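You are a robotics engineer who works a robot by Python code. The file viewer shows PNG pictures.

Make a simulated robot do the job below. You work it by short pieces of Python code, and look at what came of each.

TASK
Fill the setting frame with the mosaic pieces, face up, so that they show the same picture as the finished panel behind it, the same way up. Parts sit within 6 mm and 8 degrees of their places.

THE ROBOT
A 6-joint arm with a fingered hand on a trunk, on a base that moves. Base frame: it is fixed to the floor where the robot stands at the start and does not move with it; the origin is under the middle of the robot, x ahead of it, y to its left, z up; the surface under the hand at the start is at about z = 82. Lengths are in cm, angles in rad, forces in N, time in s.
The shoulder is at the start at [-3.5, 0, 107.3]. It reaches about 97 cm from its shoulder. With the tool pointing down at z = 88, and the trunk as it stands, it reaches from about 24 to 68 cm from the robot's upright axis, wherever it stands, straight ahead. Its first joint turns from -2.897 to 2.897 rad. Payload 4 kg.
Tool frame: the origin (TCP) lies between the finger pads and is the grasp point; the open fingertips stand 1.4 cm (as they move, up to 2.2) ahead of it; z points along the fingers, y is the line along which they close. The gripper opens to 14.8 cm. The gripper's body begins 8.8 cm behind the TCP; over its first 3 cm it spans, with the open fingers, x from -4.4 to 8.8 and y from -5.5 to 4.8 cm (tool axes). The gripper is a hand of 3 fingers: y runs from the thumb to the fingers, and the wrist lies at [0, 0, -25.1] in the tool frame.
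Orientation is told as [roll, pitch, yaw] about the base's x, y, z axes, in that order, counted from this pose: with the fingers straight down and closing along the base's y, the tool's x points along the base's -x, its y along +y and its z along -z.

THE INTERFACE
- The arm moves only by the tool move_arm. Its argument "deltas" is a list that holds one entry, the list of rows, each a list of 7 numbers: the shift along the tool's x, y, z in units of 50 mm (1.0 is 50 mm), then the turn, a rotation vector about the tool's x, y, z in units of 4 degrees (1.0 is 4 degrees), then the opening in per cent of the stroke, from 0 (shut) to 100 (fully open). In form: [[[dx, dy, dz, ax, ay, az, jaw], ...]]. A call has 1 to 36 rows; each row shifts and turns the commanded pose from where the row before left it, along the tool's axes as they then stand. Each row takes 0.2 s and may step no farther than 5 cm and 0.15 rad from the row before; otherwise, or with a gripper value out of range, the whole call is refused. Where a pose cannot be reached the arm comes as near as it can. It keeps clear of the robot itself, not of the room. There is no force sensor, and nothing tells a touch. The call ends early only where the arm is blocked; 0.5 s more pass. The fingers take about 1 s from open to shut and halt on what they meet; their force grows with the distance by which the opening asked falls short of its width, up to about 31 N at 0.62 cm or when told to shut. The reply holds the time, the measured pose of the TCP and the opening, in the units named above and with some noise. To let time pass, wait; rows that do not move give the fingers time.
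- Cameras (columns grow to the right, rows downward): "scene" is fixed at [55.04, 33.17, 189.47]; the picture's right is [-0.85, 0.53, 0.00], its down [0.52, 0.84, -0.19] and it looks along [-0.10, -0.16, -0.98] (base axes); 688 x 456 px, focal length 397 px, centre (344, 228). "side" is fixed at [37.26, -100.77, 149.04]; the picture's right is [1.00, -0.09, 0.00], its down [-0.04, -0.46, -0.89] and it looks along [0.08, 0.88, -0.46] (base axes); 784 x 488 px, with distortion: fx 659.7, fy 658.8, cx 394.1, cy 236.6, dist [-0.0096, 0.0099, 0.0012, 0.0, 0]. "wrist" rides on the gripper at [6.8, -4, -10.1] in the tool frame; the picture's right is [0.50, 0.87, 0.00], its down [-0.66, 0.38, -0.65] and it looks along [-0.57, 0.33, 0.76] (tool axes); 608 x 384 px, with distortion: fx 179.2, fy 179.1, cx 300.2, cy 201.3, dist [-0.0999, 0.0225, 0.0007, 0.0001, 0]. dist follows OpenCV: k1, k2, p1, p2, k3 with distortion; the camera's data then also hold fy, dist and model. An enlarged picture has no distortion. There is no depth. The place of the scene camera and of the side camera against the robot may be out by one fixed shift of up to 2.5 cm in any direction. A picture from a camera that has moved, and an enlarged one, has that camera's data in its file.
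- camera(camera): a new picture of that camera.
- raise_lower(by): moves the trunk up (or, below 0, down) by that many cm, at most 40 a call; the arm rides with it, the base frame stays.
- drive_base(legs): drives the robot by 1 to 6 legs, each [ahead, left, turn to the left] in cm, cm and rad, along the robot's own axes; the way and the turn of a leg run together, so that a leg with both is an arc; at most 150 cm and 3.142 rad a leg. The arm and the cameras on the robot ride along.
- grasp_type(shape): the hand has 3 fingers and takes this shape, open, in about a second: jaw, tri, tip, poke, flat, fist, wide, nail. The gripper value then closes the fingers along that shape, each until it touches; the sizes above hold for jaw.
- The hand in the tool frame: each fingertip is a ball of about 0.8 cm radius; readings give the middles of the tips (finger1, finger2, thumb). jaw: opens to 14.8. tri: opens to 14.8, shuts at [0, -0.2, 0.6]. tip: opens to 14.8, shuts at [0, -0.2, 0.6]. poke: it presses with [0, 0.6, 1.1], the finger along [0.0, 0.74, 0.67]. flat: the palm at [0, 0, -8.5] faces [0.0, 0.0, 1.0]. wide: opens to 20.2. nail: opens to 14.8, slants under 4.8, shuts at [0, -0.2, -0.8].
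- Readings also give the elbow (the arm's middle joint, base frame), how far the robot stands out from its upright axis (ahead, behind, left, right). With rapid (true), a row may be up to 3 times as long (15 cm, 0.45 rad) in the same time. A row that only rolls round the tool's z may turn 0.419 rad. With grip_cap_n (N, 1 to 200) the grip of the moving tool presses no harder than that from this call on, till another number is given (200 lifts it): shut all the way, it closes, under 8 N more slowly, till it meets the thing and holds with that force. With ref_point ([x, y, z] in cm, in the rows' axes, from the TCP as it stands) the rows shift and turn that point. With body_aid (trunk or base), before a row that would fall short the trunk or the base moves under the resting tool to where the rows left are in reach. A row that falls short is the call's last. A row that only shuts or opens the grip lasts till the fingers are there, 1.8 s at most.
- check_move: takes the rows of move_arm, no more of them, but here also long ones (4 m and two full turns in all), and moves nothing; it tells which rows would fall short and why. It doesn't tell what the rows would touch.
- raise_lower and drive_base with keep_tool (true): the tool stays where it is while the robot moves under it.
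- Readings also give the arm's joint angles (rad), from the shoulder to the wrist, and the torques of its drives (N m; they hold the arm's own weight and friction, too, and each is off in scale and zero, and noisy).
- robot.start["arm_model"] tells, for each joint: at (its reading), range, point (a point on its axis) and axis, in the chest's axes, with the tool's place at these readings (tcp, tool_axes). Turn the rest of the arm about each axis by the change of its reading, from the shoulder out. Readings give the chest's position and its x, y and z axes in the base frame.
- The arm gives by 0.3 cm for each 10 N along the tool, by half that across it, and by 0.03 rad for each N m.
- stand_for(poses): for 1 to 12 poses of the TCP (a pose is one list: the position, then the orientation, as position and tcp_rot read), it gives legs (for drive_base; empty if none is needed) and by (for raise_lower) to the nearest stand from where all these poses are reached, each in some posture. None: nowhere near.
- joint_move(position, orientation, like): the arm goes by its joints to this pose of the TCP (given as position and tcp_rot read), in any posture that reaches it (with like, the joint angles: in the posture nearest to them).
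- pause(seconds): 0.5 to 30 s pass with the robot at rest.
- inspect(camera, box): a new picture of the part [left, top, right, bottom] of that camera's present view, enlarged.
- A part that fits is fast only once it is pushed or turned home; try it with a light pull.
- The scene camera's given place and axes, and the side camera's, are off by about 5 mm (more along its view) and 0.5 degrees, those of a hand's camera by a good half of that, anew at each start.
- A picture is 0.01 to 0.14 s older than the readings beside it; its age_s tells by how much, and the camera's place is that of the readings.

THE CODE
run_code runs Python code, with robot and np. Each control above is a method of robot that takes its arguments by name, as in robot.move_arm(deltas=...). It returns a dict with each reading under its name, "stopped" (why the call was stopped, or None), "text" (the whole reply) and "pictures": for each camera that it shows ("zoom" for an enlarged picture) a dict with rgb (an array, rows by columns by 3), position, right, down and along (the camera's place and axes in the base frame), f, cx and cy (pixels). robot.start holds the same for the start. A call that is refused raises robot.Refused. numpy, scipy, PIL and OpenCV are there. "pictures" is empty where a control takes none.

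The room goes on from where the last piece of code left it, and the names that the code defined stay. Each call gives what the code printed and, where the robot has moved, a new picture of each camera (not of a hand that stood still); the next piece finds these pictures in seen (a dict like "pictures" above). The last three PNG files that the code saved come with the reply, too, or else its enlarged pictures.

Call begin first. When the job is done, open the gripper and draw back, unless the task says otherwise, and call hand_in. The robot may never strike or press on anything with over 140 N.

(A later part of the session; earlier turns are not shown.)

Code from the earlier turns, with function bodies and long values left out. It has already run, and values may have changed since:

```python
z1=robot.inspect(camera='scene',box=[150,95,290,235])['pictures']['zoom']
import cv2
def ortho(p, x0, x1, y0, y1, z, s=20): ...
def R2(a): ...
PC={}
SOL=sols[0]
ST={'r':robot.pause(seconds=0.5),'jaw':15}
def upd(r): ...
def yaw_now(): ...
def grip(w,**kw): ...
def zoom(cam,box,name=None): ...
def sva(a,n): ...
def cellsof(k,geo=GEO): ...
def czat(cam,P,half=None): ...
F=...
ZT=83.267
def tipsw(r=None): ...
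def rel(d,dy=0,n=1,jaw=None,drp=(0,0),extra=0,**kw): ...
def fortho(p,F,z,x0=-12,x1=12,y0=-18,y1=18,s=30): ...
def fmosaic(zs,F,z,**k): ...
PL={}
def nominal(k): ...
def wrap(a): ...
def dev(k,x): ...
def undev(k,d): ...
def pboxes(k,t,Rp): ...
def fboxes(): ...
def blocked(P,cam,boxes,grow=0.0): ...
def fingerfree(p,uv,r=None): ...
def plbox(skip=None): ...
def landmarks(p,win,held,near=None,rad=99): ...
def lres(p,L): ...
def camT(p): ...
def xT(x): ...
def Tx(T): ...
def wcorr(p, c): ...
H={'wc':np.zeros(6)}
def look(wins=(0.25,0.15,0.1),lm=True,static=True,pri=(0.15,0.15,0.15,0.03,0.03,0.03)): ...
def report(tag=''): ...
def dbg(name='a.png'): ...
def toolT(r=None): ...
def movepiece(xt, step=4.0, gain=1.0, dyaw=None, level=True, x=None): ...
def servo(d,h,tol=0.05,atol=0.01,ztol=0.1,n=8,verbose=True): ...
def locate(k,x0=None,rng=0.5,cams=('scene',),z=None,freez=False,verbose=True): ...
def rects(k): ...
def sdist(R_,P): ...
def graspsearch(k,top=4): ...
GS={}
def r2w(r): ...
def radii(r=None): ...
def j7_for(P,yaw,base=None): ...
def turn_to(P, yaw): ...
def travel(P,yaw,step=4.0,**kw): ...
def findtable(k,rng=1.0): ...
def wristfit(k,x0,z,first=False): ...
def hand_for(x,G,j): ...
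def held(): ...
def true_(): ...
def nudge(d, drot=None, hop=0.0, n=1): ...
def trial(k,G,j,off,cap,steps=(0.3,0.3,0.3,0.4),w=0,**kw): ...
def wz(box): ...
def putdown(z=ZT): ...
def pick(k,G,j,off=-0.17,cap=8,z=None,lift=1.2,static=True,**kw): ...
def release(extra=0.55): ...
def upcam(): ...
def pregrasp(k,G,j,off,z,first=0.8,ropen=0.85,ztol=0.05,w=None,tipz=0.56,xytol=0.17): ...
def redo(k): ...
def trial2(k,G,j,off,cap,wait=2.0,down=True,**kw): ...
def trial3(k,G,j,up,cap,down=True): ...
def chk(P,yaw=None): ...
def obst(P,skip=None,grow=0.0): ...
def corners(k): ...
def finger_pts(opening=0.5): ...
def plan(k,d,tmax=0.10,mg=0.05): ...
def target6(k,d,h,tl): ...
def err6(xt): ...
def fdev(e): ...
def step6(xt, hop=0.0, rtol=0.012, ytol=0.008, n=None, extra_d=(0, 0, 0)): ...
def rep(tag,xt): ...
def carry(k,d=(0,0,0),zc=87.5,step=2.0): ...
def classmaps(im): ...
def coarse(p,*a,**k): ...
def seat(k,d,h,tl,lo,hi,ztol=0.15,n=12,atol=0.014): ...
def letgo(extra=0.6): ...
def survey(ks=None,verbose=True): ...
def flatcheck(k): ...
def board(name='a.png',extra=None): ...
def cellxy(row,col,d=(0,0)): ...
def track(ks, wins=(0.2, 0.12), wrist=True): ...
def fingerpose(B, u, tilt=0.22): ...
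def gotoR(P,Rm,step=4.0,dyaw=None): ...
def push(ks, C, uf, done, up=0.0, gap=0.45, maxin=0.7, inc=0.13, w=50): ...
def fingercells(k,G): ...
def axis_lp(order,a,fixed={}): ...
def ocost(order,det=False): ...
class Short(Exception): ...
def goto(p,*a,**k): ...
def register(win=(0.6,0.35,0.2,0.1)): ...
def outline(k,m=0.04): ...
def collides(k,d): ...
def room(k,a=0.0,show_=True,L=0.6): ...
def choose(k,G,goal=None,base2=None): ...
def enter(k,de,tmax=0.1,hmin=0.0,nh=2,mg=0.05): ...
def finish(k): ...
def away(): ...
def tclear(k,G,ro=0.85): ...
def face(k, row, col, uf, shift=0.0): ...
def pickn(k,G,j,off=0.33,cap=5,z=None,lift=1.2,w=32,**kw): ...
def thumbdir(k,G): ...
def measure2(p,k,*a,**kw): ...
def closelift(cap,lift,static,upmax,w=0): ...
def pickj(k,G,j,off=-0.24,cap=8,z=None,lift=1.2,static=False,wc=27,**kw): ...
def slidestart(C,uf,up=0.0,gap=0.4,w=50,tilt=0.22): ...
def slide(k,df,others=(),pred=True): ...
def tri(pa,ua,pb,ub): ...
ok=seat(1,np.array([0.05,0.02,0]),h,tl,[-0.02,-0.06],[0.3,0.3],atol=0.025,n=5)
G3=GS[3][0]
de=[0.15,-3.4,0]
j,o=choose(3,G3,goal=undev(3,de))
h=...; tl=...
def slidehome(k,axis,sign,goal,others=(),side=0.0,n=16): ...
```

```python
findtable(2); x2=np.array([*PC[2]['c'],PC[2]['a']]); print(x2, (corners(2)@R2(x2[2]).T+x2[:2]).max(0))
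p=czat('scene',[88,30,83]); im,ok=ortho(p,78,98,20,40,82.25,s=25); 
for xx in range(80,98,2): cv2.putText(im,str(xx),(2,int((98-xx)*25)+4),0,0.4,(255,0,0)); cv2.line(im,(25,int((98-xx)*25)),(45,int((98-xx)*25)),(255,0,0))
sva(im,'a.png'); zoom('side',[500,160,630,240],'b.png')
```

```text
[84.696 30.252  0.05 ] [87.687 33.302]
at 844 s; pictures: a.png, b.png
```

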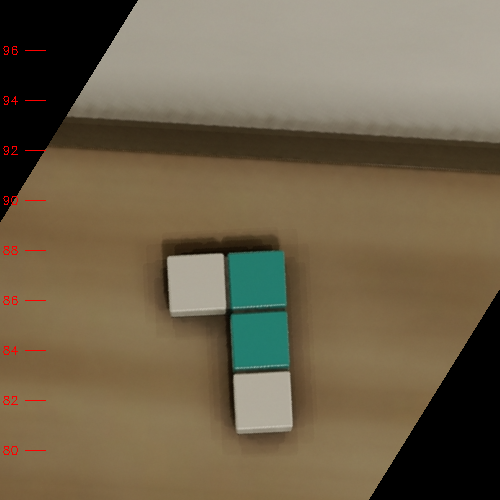

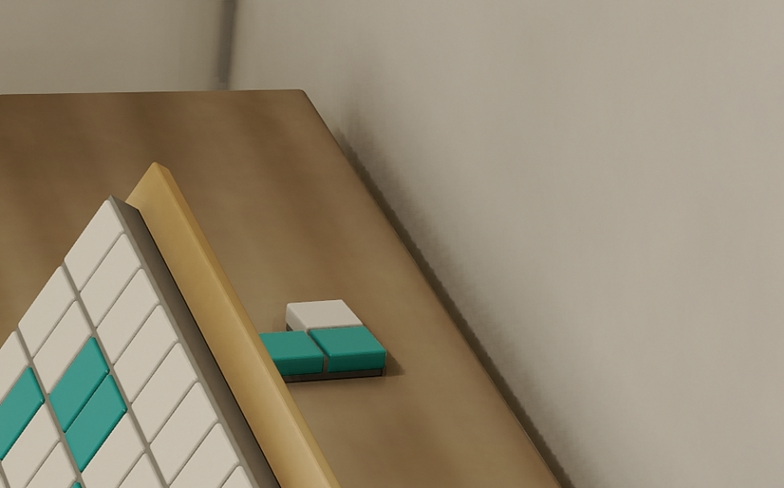

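```python
grip(75); rr_=radii()[1]; P=np.array([87.69+0.7+0.55-rr_,30.2]); print(P,radii())
travel([*(P-[4,0]),90],-0.52); goto([*P,86],-0.52,step=2); goto([*P,85.3],-0.52); print(tipsw())
goto([*P,83.85],-0.52,step=0.6); print(tipsw())
rel([-6.5,0,0],n=13); rel([0.6,0,0]); rel([0,0,4],n=3); goto([66,36,90],-0.52); away()
PC[2]['c']=PC[2]['c']-[6,0]
p=czat('scene',[*PC[2]['c'],ZT]); s_,c,a=coarse(p,2,PC[2]['c'],PC[2]['a'],ZT,1.5,0.8); PC[2]['c']=c; PC[2]['a']=a; print(s_,findtable(2),PC[2]['c'],PC[2]['a'])
def stage(k,G,goal,cap=8):
    j,o=choose(k,G,goal=np.array(goal))
    if not pickj(k,G,j,wc=r2w(min(G[3])-0.9)): return False
    setdown(k,goal); return True
def setdown(k,goal,via=()):
    G,j=H['G']; movepiece([*H['x'][:2],86.5,H['x'][5]],level=False,step=1.0)
    for v in via: movepiece([*v,86.5,H['x'][5]],level=False,step=2.0)
    P,yw=hand_for(np.array(goal),G,j); dd=turn_to(P,yaw_now()+wrap(goal[2]-H['x'][5]))
    movepiece([goal[0],goal[1],86.5,goal[2]],step=2.0,dyaw=dd,level=False); movepiece([goal[0],goal[1],ZT+1.0,goal[2]],step=1,level=False)
    look(lm=False,static=False); print('over',H['x'],radii()); rel([0,0,ZT+0.1-H['x'][2]],n=3); look(lm=False,static=False)
    grip(H['w']); rel([0,0,4],n=3); PC[k]['c']=H['x'][:2].copy(); PC[k]['a']=float(H['x'][5])
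print(stage(2,GS[2][0],[56,29,1.57])); away(); print(findtable(2))
```

```text
[82.624 30.2  ] [6.203 6.316 6.36 ]
[[79.438 35.656 84.935]
 [88.987 30.176 84.947]
 [79.549 24.639 84.907]]
[[79.276 35.802 83.331]
 [88.825 30.321 83.354]
 [79.387 24.785 83.395]]
0.96928376 True [78.616 30.337] -0.0004920414258308706
pre 4 [78.506 30.236 -0.001 83.145] err [ 0.06  -0.061  0.035] radii [3.31  3.351 3.33 ]
held [78.486 30.383 84.476 -0.002  0.008  0.003] up [-0.293 -0.295 -0.287] r [2.241 1.986 2.15 ] slip [0.009 0.022 0.011 0.001 0.011 0.013] [(33, 0.009)]
over [56.001 28.667 84.14  -0.002  0.01   1.552] [2.045 1.902 2.15 ]
True
True
at 880 s; pictures: scene, wrist, side, 2150_zoom.png, 2152_zoom.png, 2157_zoom.png
```

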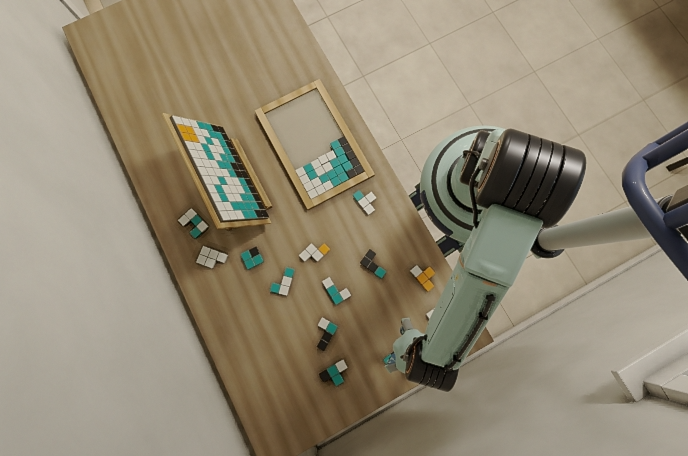

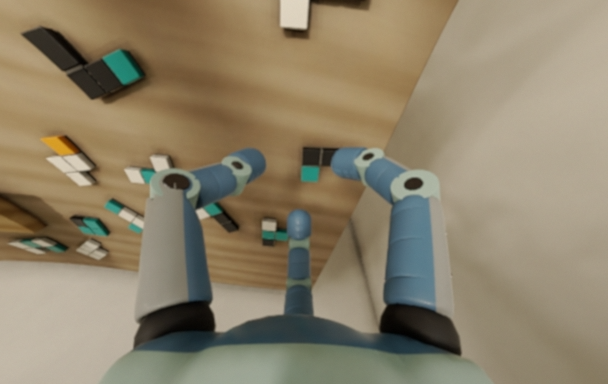

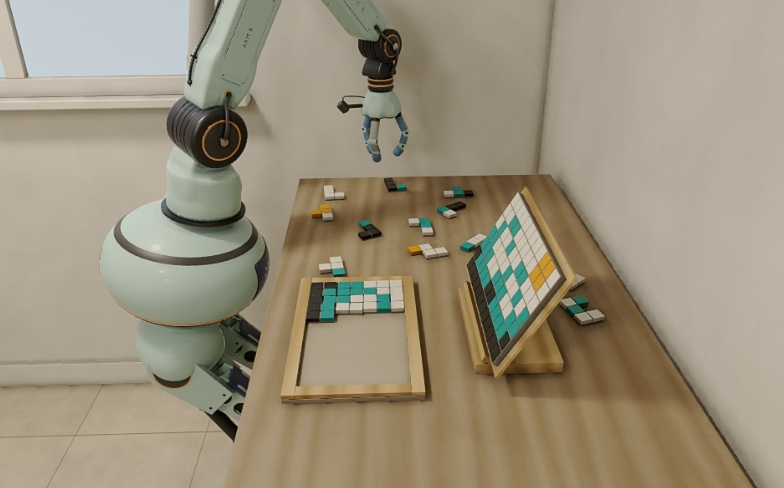

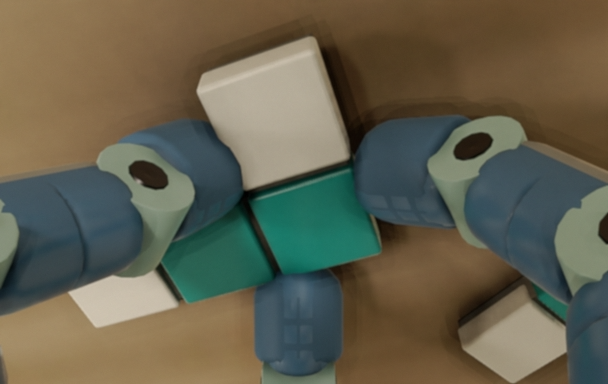

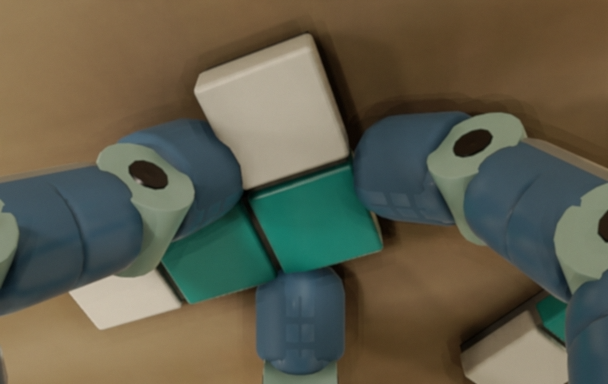

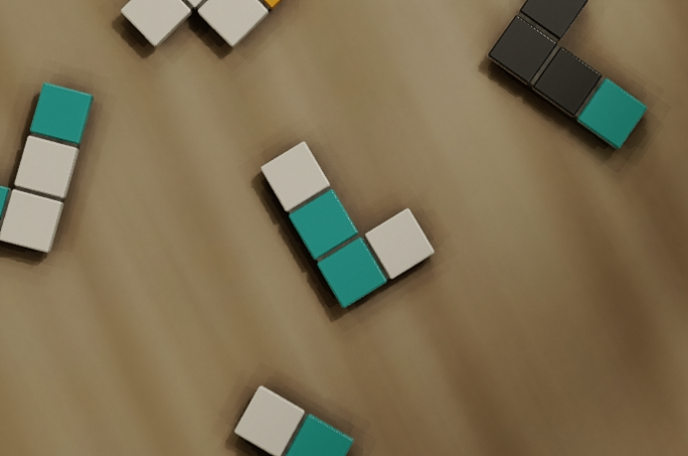

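```python
goto([52,40,97],yaw_now())
r=upd(robot.drive_base(legs=[[-1.0,0,0],[0,-14,0]])); print(r['robot x, y, heading'])
for k in (4,5):
    findtable(k)
    for g in GS[k][:3]:
        x=np.array([*PC[k]['c'],PC[k]['a']]); print(k,g[2],tclear(k,g),[(j_,round(np.degrees(hand_for(x,g,j_)[1])+210)%360,round(j7_for(*hand_for(x,g,j_)),2)) for j_ in range(3)])
```

```text
[15.16, 11.43, 0.006]
4 20 (1.29, 5) [(0, 358, np.float64(2.05)), (1, 118, np.float64(-0.05)), (2, 238, np.float64(-2.14))]
4 100 (1.45, 7) [(0, 78, np.float64(0.67)), (1, 198, np.float64(-1.43)), (2, 318, np.float64(2.76))]
4 60 (3.13, 5) [(0, 38, np.float64(1.35)), (1, 158, np.float64(-0.74)), (2, 278, np.float64(-2.84))]
5 35 (3.56, 4) [(0, 348, np.float64(2.07)), (1, 108, np.float64(-0.03)), (2, 228, np.float64(-2.12))]
5 85 (0.77, 4) [(0, 38, np.float64(1.21)), (1, 158, np.float64(-0.89)), (2, 278, np.float64(-2.98))]
5 50 (2.77, 4) [(0, 3, np.float64(1.81)), (1, 123, np.float64(-0.29)), (2, 243, np.float64(-2.38))]
at 884 s; pictures: scene, wrist, side, 2161_zoom.png, 2162_zoom.png
```

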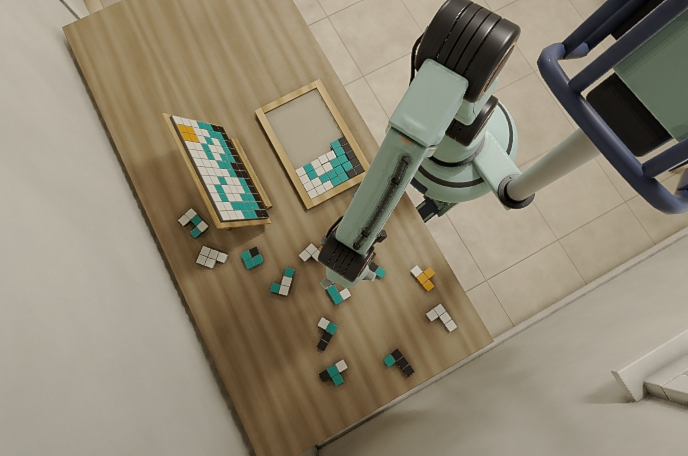

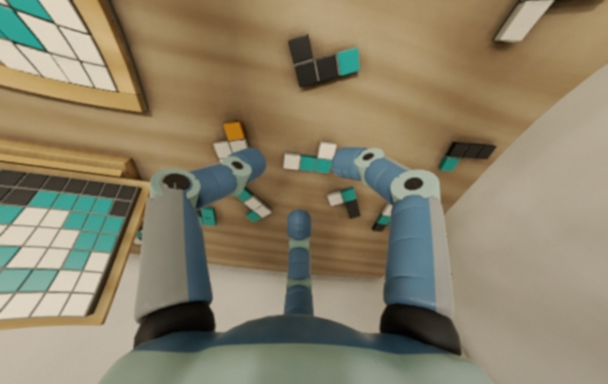

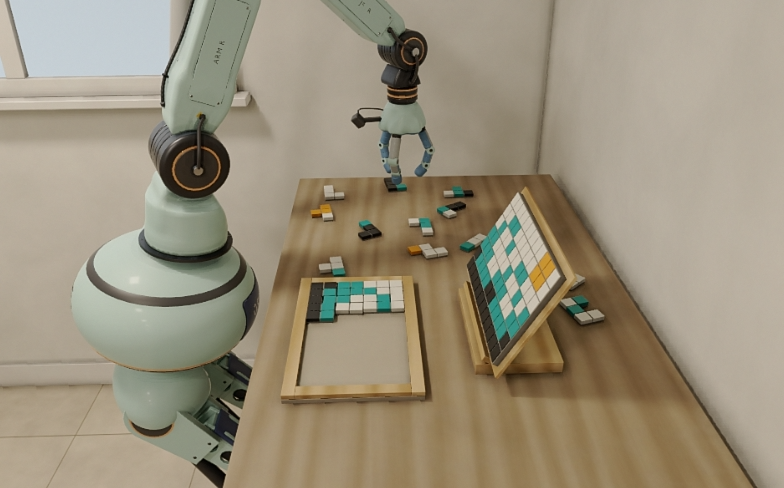

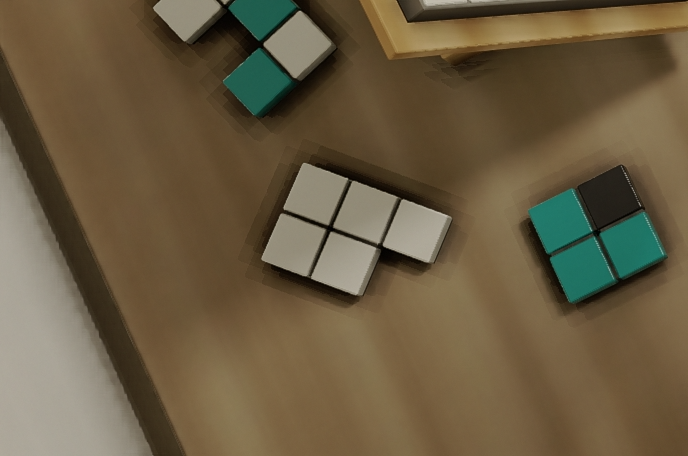

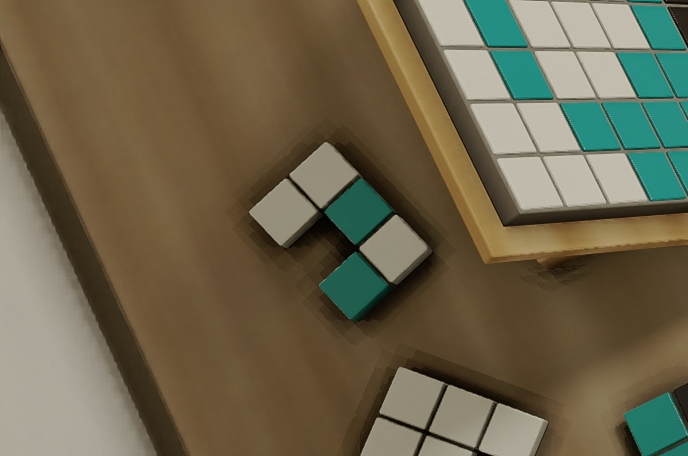

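```python
g=GS[4][0]; x=np.array([*PC[4]['c'],PC[4]['a']]); P,yw=hand_for(x,g,1); ST['jaw']=r2w(max(g[3])+0.85)
travel([60,24,90],yw); goto([79,18,89],yw,step=3); goto([*P,88.5],yw,step=2)
zoom('side',[440,140,640,265],'b.png')
if pickj(4,g,1):
    setdown(4,[47,40,PC[4]['a']],via=[(79,19),(62,26)]); goto([40,22,93],yaw_now()); print(findtable(4))
    g=GS[5][0]; x=np.array([*PC[5]['c'],PC[5]['a']]); P,yw=hand_for(x,g,1); ST['jaw']=r2w(max(g[3])+0.7)
    travel([60,24,90],yw); goto([79.3,18,89],yw,step=3); goto([79.3,3,88.5],yw,step=2); goto([*P,88],yw,step=1.5)
    zoom('side',[440,100,660,340],'a.png')
```

```text
pre 5 [79.388  3.664  0.667 83.281] err [ 0.054  0.103 -0.05 ] radii [4.411 4.386 4.42 ]
held [79.54   3.835 84.571 -0.006  0.009  0.629] up [-0.32  -0.321 -0.334] r [3.565 3.169 3.31 ] slip [ 0.009 -0.011  0.001  0.002  0.001 -0.005] [(54, 0.007)]
over [47.068 40.229 84.423  0.002  0.002  0.667] [3.376 3.23  3.31 ]
True
at 920 s; pictures: scene, wrist, side, b.png, a.png
```

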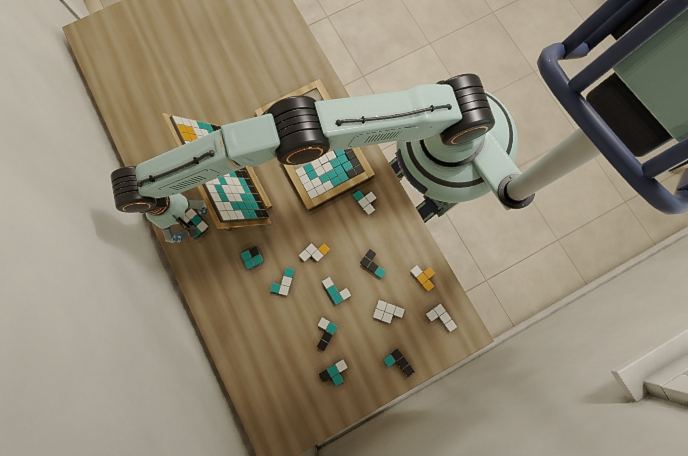

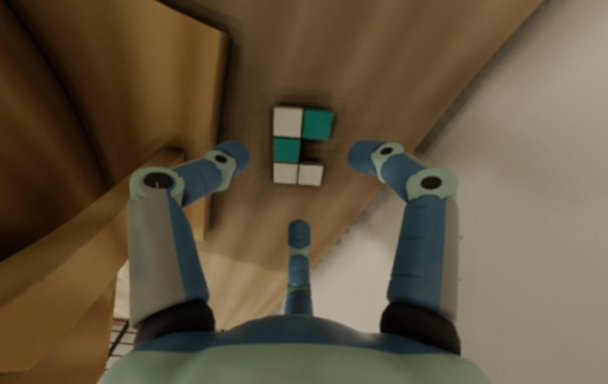

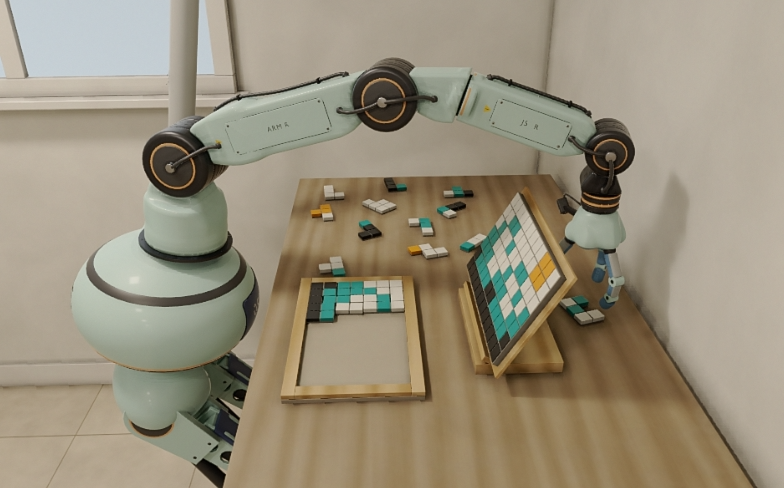

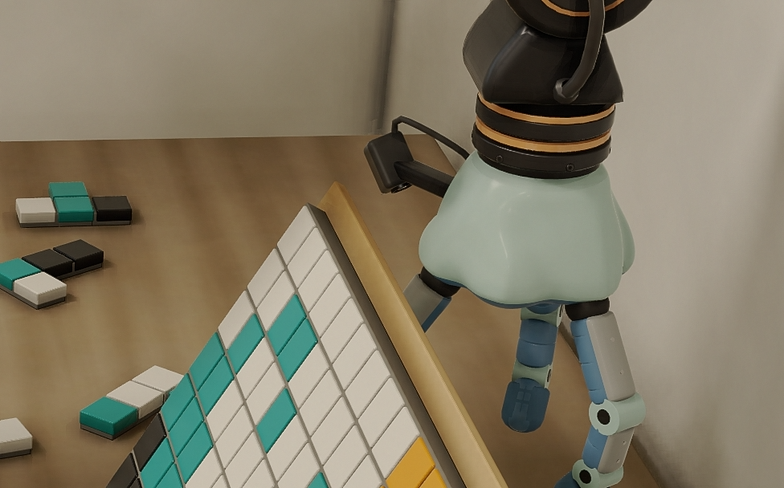

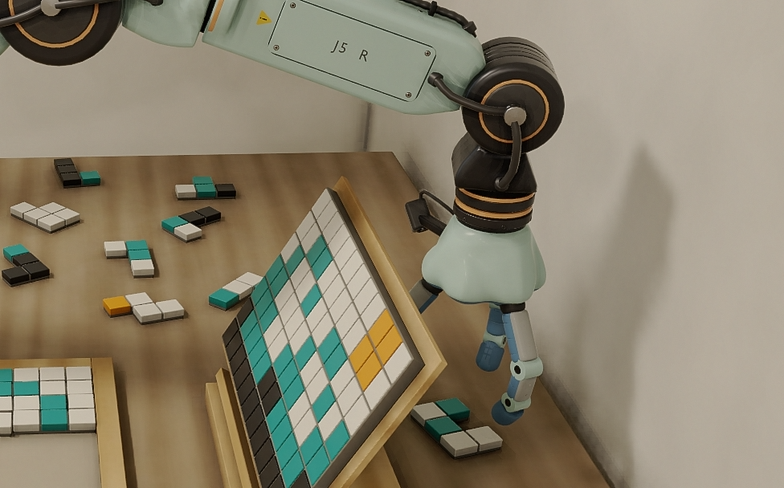

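```python
if pickj(5,g,1,ropen=0.7,wc=29):
    setdown(5,[72,28.5,PC[5]['a']],via=[(79,3),(79,19)]); goto([50,30,93],yaw_now()); print(findtable(5))
    r=upd(robot.drive_base(legs=[[-5.5,4,0]])); print(r['robot x, y, heading']); away()
    print({k:findtable(k) for k in PC if k not in PL})
sva(czat('scene',[72,28,83],100)['rgb'],'a.png')
```

```text
pre 5 [78.787 -7.016  0.235 83.261] err [ 0.03  -0.055 -0.043] radii [4.578 4.677 4.57 ]
held [79.101 -7.275 84.337  0.003 -0.002  0.221] up [-0.435 -0.298 -0.225] r [2.904 2.911 3.09 ] slip [ 0.038 -0.291  0.026  0.003 -0.002 -0.014] [(2, 0.002)]
over [72.065 28.52  84.3    0.003 -0.002  0.236] [2.904 2.911 3.09 ]
piece 5 not found 1.1711239e-05
False
[10.0, 15.2, 0.003]
piece 5 not found 2.0614492e-05
piece 18 not found 0.36477625
piece 19 not found 0.010420308
{2: True, 4: True, 5: False, 7: True, 8: True, 9: True, 10: True, 13: True, 14: True, 16: True, 17: True, 18: False, 19: False}
at 943 s; pictures: scene, wrist, side, a.png
```

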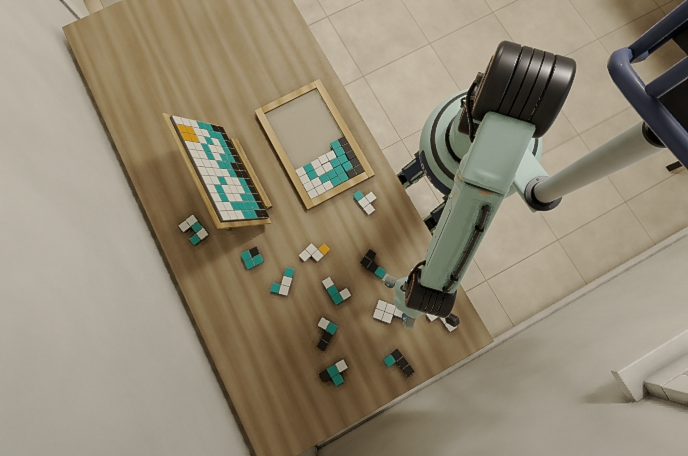

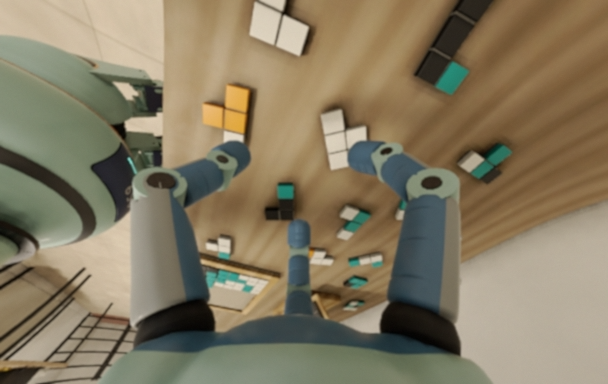

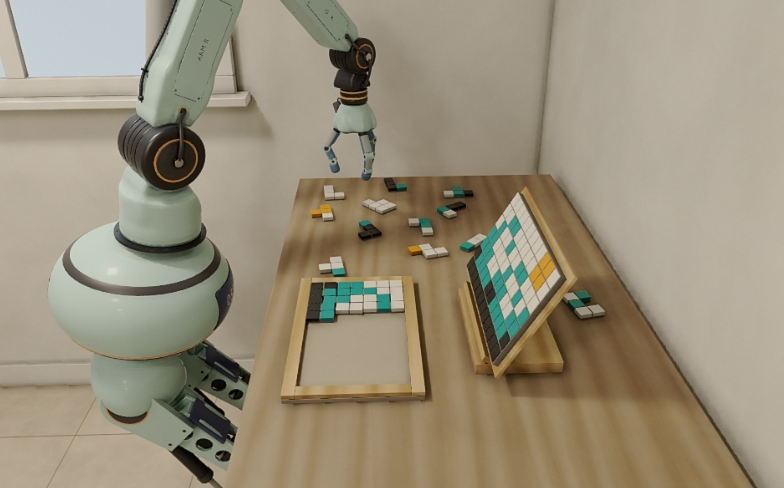

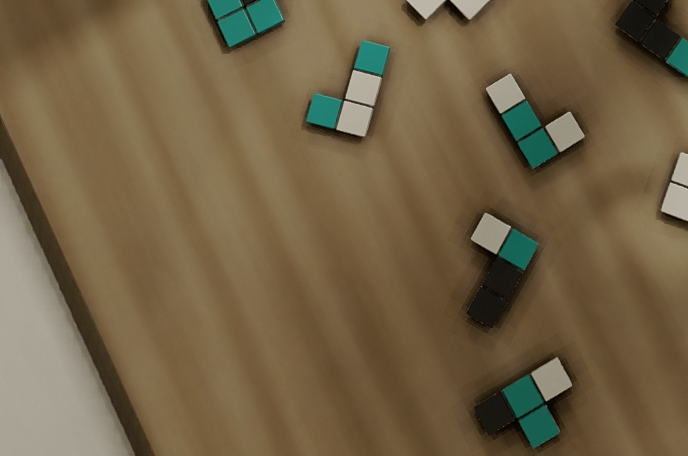

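```python
_cl=closelift
def closelift(cap,lift,static,upmax,w=0):
    ok=_cl(cap,lift,static,upmax,w); return bool(ok and H['q'][0][0]>=12 and np.abs(H['slip'][:3]).max()<0.25)
def pickn(k,G,j,off=0.33,cap=5,z=None,lift=1.2,w=32,wc=0,**kw):
    z=ZT if z is None else z
    if ST['r']['shape']!='nail': upd(robot.grasp_type(shape='nail'))
    grip(w)
    if pregrasp(k,G,j,off,z,ztol=0.06,w=w,tipz=-0.8,**kw) is None: return False
    return closelift(cap,lift,False,0.6,wc)
goto([46,30,95],yaw_now()); r=upd(robot.drive_base(legs=[[0,-4,0],[5,0,0]])); print(r['robot x, y, heading'])
p=czat('scene',[79,-5,ZT]); s_,c,a=coarse(p,5,np.array([78.8,-5.5]),0.235,ZT,2.0,0.5); PC[5]['c']=c; PC[5]['a']=a; print(s_,findtable(5),PC[5]['c'],PC[5]['a'])
G5=(0,np.array([-1.55,0.]),0,np.array([2.35,2.35,2.35])); x=np.array([*PC[5]['c'],PC[5]['a']])
print([(j_,hand_for(x,G5,j_)[0],round(np.degrees(hand_for(x,G5,j_)[1])+210)%360,round(j7_for(*hand_for(x,G5,j_)),2)) for j_ in range(3)])
```

```text
[14.78, 10.34, 0.002]
0.7989191 True [79.642 -5.348] 0.1539781012134376
[(0, array([78.11 , -5.585]), 309, np.float64(2.79)), (1, array([78.11 , -5.585]), 69, np.float64(0.7)), (2, array([78.11 , -5.585]), 189, np.float64(-1.39))]
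at 946 s; pictures: scene, wrist, side, 2264_zoom.png, 2265_zoom.png
```

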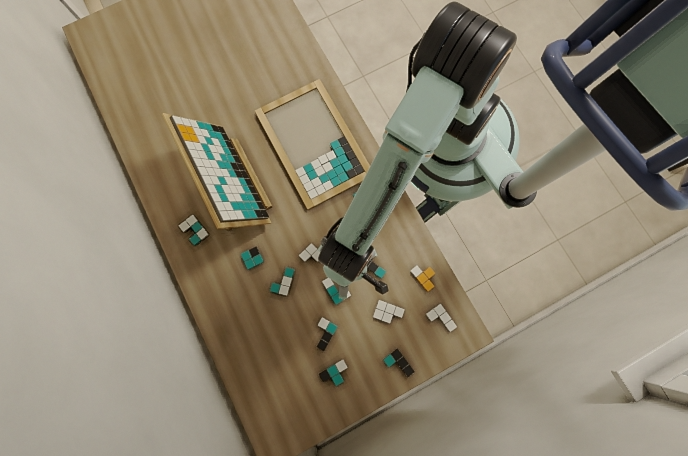

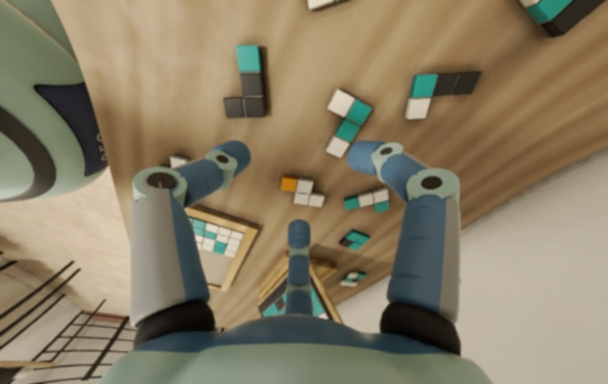

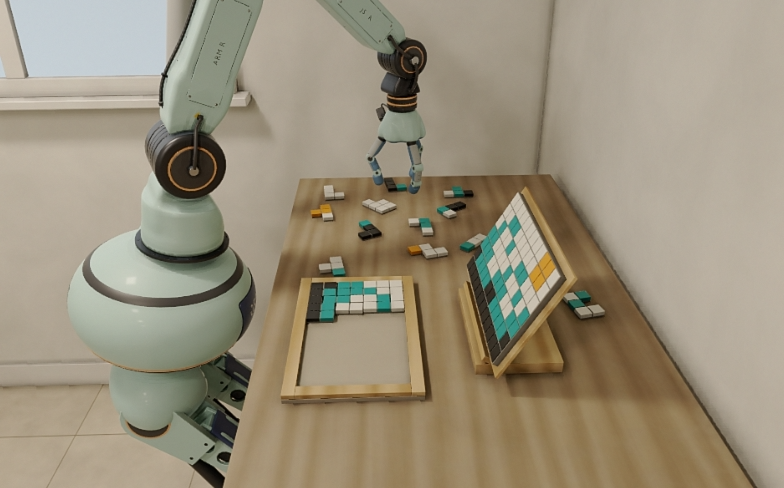

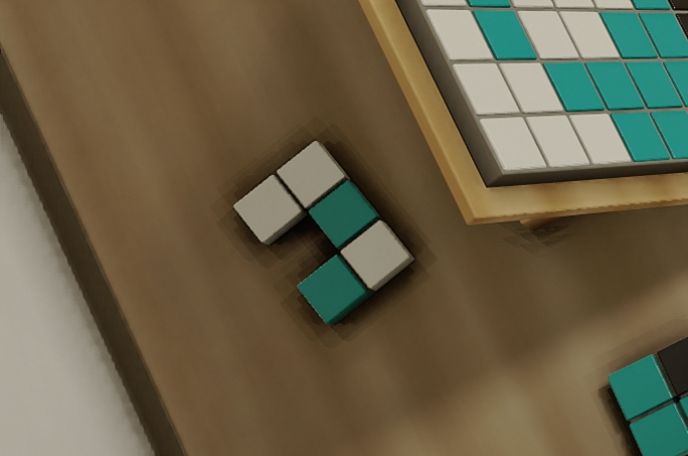

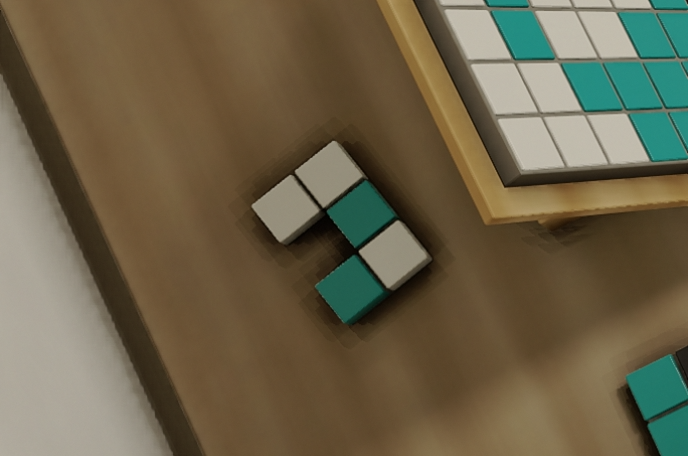

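```python
P,yw=hand_for(x,G5,1); ST['jaw']=r2w(3.2)
travel([60,24,90],yw); goto([79,18,88],yw,step=3); goto([79,3,87.5],yw,step=2); goto([*P,87],yw,step=1.5)
ok=pickj(5,G5,1,ropen=0.9,wc=18); print(ok); sva(H['pics'][0]['rgb'],'a.png')
```

```text
pre 4 [79.725 -5.414  0.155 83.272] err [-0.009 -0.028  0.01 ] radii [3.281 3.253 3.33 ]
held [79.959 -5.438 84.304 -0.025  0.048  0.139] up [-0.166 -0.239 -0.27 ] r [2.446 1.767 1.87 ] slip [ 0.037 -0.002 -0.031 -0.01   0.011  0.012] [(46, 0.009)]
True
at 961 s; pictures: scene, wrist, side, a.png
```

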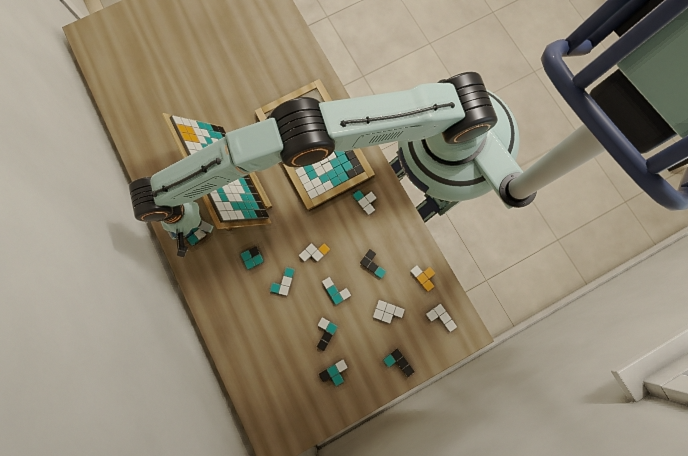

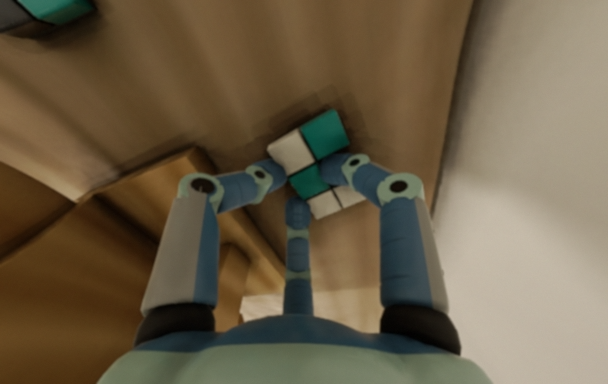

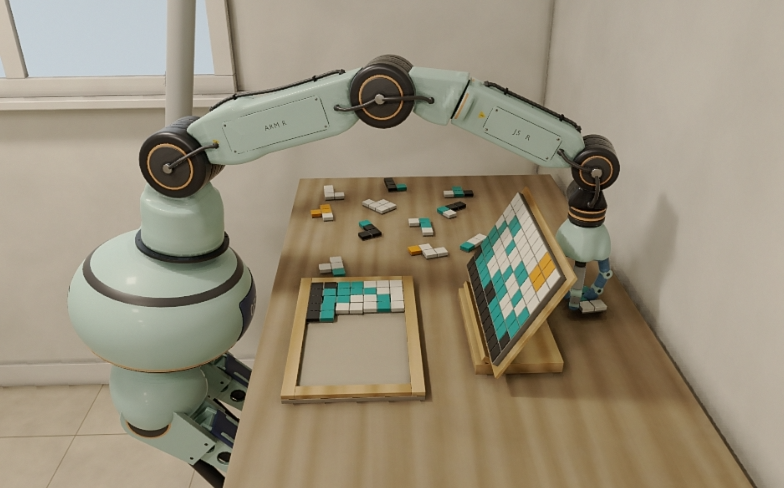

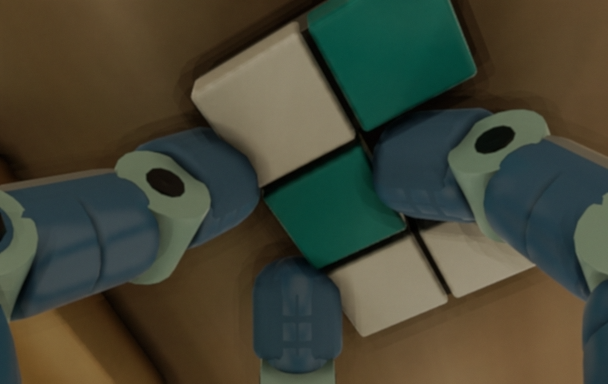

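```python
movepiece([80.3,-5.4,85,H['x'][5]],step=0.6,level=False); movepiece([80.3,10,85,H['x'][5]],step=1.2,level=False); look(lm=False,static=False); print(H['x'],H['q'],radii())
movepiece([79,24,85.3,H['x'][5]],step=1.2,level=False)
setdown(5,[72,28.5,PC[5]['a']]); goto([50,30,93],yaw_now()); print(findtable(5))
r=upd(robot.drive_base(legs=[[-5,0,0],[0,5,0]])); print(r['robot x, y, heading']); away()
zq=zoom('scene',[150,95,290,235]); sva(np.abs(zq['rgb'].astype(int)-z1['rgb']).clip(0,80)*3,'a.png')
```

```text
[80.328 10.031 84.876 -0.031  0.069  0.136] [(46, 0.011)] [2.505 1.584 1.87 ]
over [71.953 28.468 84.162 -0.029  0.084  0.159] [2.505 1.584 1.77 ]
True
[10.03, 15.76, 0.002]
at 980 s; pictures: scene, wrist, side, a.png
```

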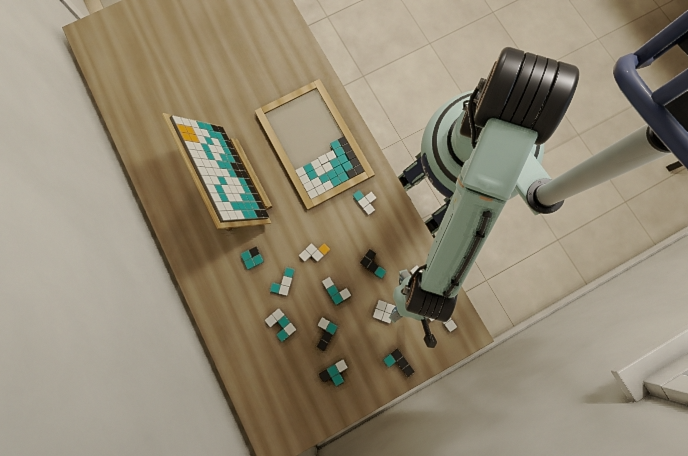

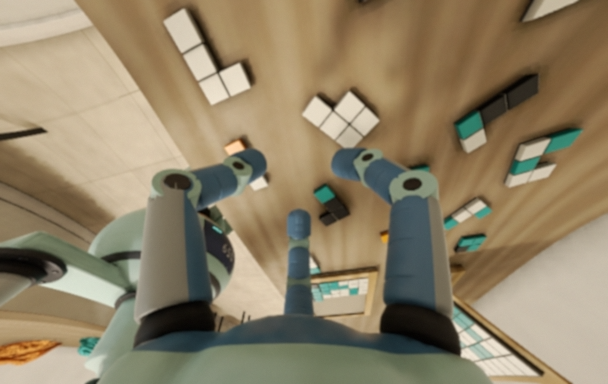

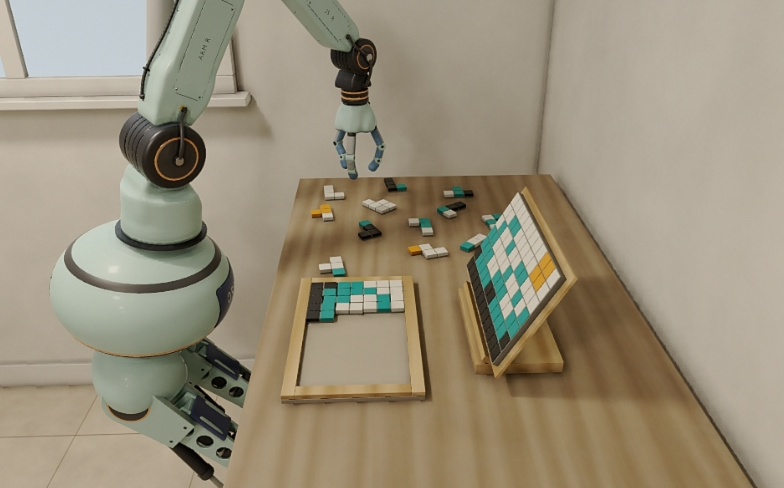

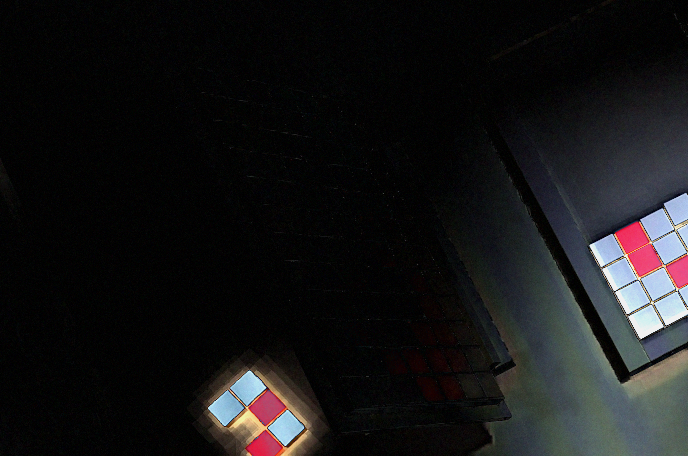

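```python
def doN(k,G,de,off=0.28,tmax=0.05,nh=1,**kw):
    if not findtable(k): return False
    j,o=choose(k,G,goal=undev(k,de)); print('j',j,o[j],'clear',tclear(k,G))
    if not pickn(k,G,j,off=off,**kw): print('pick failed'); sva(H['pics'][0]['rgb'],'a.png'); return False
    carry(k,de); H['h'],H['tl']=enter(k,de,tmax=tmax,nh=nh); dbg(); return True
ok=doN(16,GS[16][0],[0.2,0.25,0])
```

```text
j 2 (2, 0.22, -1.81, -1.47, -0.7) clear (4.46, 2)
pre 8 [43.812 27.863  0.389 83.23 ] err [-0.098 -0.023  0.011] radii [3.059 3.097 3.16 ]
held [43.594 27.661 84.242  0.008 -0.011  0.399] up [0.309 0.258 0.331] r [2.138 1.959 2.31 ] slip [ 0.01   0.014 -0.007  0.009 -0.012  0.003] [(20, 0.003)]
over dev [ 0.192  0.344 -0.005] h 2.29 (2.21..2.40) tilt [ 0.01 -0.04] slip [ 0.   -0.01 -0.01] c [-0.1   0.14  0.1 ] [(21, 0.001), (23, 0.023), (25, 0.011), (12, 0.006), (19, 0.008)]
 up [0.301 0.303 0.404] joints [1.005, 0.464, 0.0, 1.981, 0.276, 0.627, -0.976]
plan h 0.14 slope [-0.016 -0.028] corners 0.06..0.23
hover err [-0.034  0.029 -0.029  0.005] tilt [0.006 0.001] slip [-0.01 -0.01  0.    0.   -0.    0.  ] r [2.14 2.12 2.3 ] [(20, 0.003), (25, 0.007), (19, 0.011), (0, 0), (10, 0.005)]
hover err [-0.046  0.008  0.074 -0.002] tilt [ 0.006 -0.002] slip [ 0.01 -0.04 -0.03 -0.   -0.   -0.01] r [2.14 1.98 2.3 ] [(20, 0.002), (25, 0.013), (20, 0.008), (0, 0), (10, 0.007)]
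down err [-0.005 -0.068  0.08   0.018] tilt [ 0.089 -0.027] slip [-0.04 -0.14 -0.01  0.08 -0.02  0.02] r [2.14 1.98 2.3 ] [(19, 0.017), (22, 0.038), (17, 0.023), (0, 0), (9, 0.003)]
at 1009 s; pictures: scene, wrist, side, a.png
```

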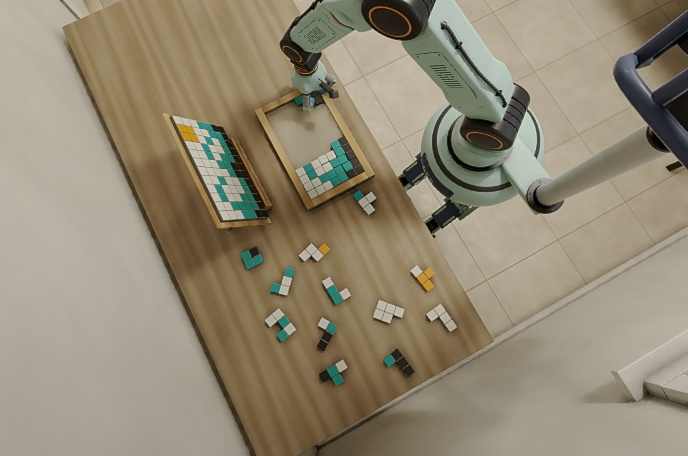

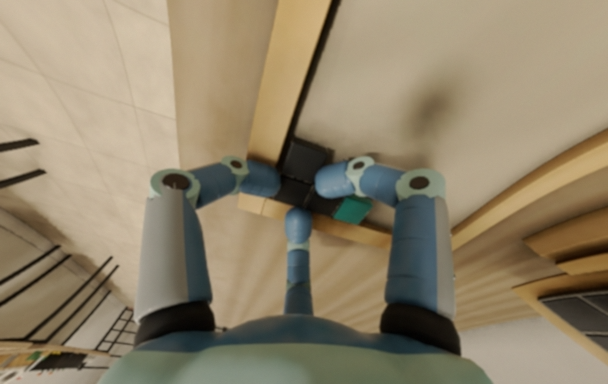

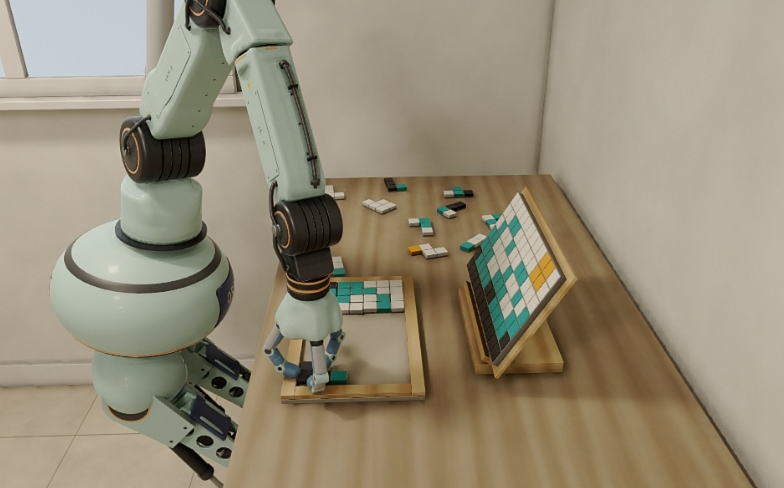

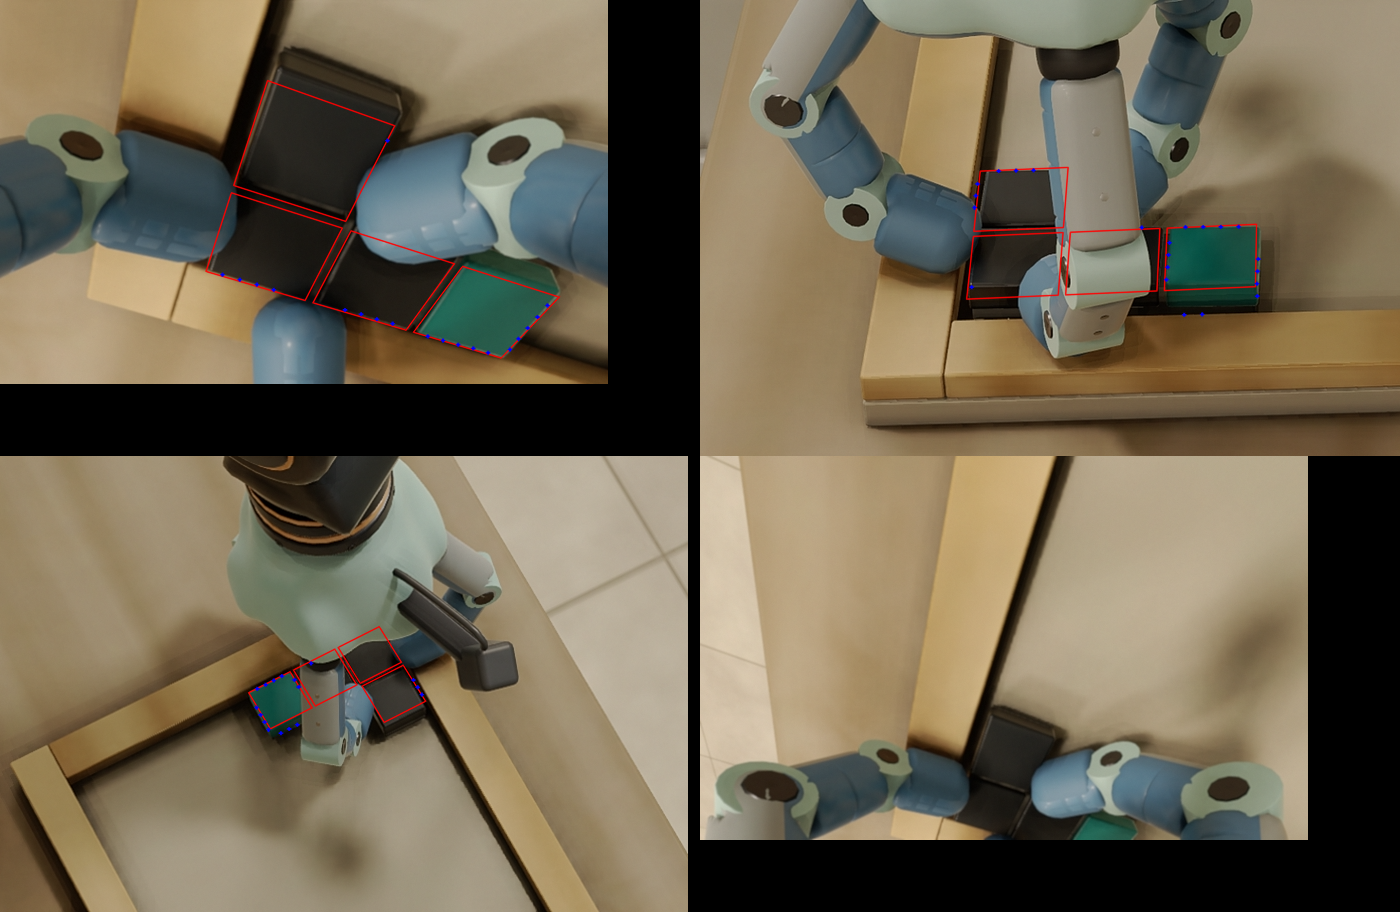

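```python
finish(16)
def inner(k,row,col,uf):
    # inner angle at a set piece's cell, pushed along the diagonal uf
    q,cs=SOL[k]; i=cs.index((6-row,11-col)); x=PL[k]; c=x[:2]+R2(x[2])@cellsof(k)[i]; u=R2(F[2]+dev(k,x)[2])@np.array(uf,float)
    return c-1.11*u-0.45*u/np.linalg.norm(u)
push([16],inner(16,6,11,(-1,-1)),(-1,-1),lambda:dev(16,PL[16])[0]<-0.07 and dev(16,PL[16])[1]<-0.06,maxin=0.8)
away(); survey([16]); board()
```

```text
16 dev [ 0.219  0.407 -0.013] moved 0.21 18 0.049
16 flat? corners -0.08..0.38 [19, 24] [0.209 0.161 0.054]
tips [-0.01  1.47  1.48] {16: (array([ 0.233,  0.291, -0.001]), [16, 15])}
 in -0.15 tip -0.78 r 4.53 {16: (array([ 0.235,  0.314, -0.006]), [15, 14])}
 in -0.02 tip -0.67 r 4.53 {16: (array([ 0.244,  0.35 , -0.018]), [14, 18])}
 in 0.11 tip -0.68 r 4.53 {16: (array([ 0.244,  0.355, -0.019]), [14, 17])}
 in 0.24 tip -0.52 r 4.53 {16: (array([ 0.203,  0.323, -0.013]), [13, 16])}
 in 0.37 tip -0.40 r 4.53 {16: (array([ 0.148,  0.305, -0.006]), [13, 17])}
 in 0.50 tip -0.28 r 4.53 {16: (array([0.048, 0.276, 0.002]), [13, 19])}
 in 0.63 tip -0.07 r 4.42 {16: (array([-0.078,  0.093,  0.025]), [14, 21])}
 in 0.76 tip -0.13 r 4.56 {16: (array([-0.115, -0.008,  0.016]), [13, 25])}
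 in 0.89 tip -0.01 r 4.59 {16: (array([-0.135, -0.03 ,  0.004]), [13, 27])}
16 dev [-0.137 -0.028  0.006] moved 0.00 31 0.014
at 1037 s; pictures: scene, wrist, side, a.png
```

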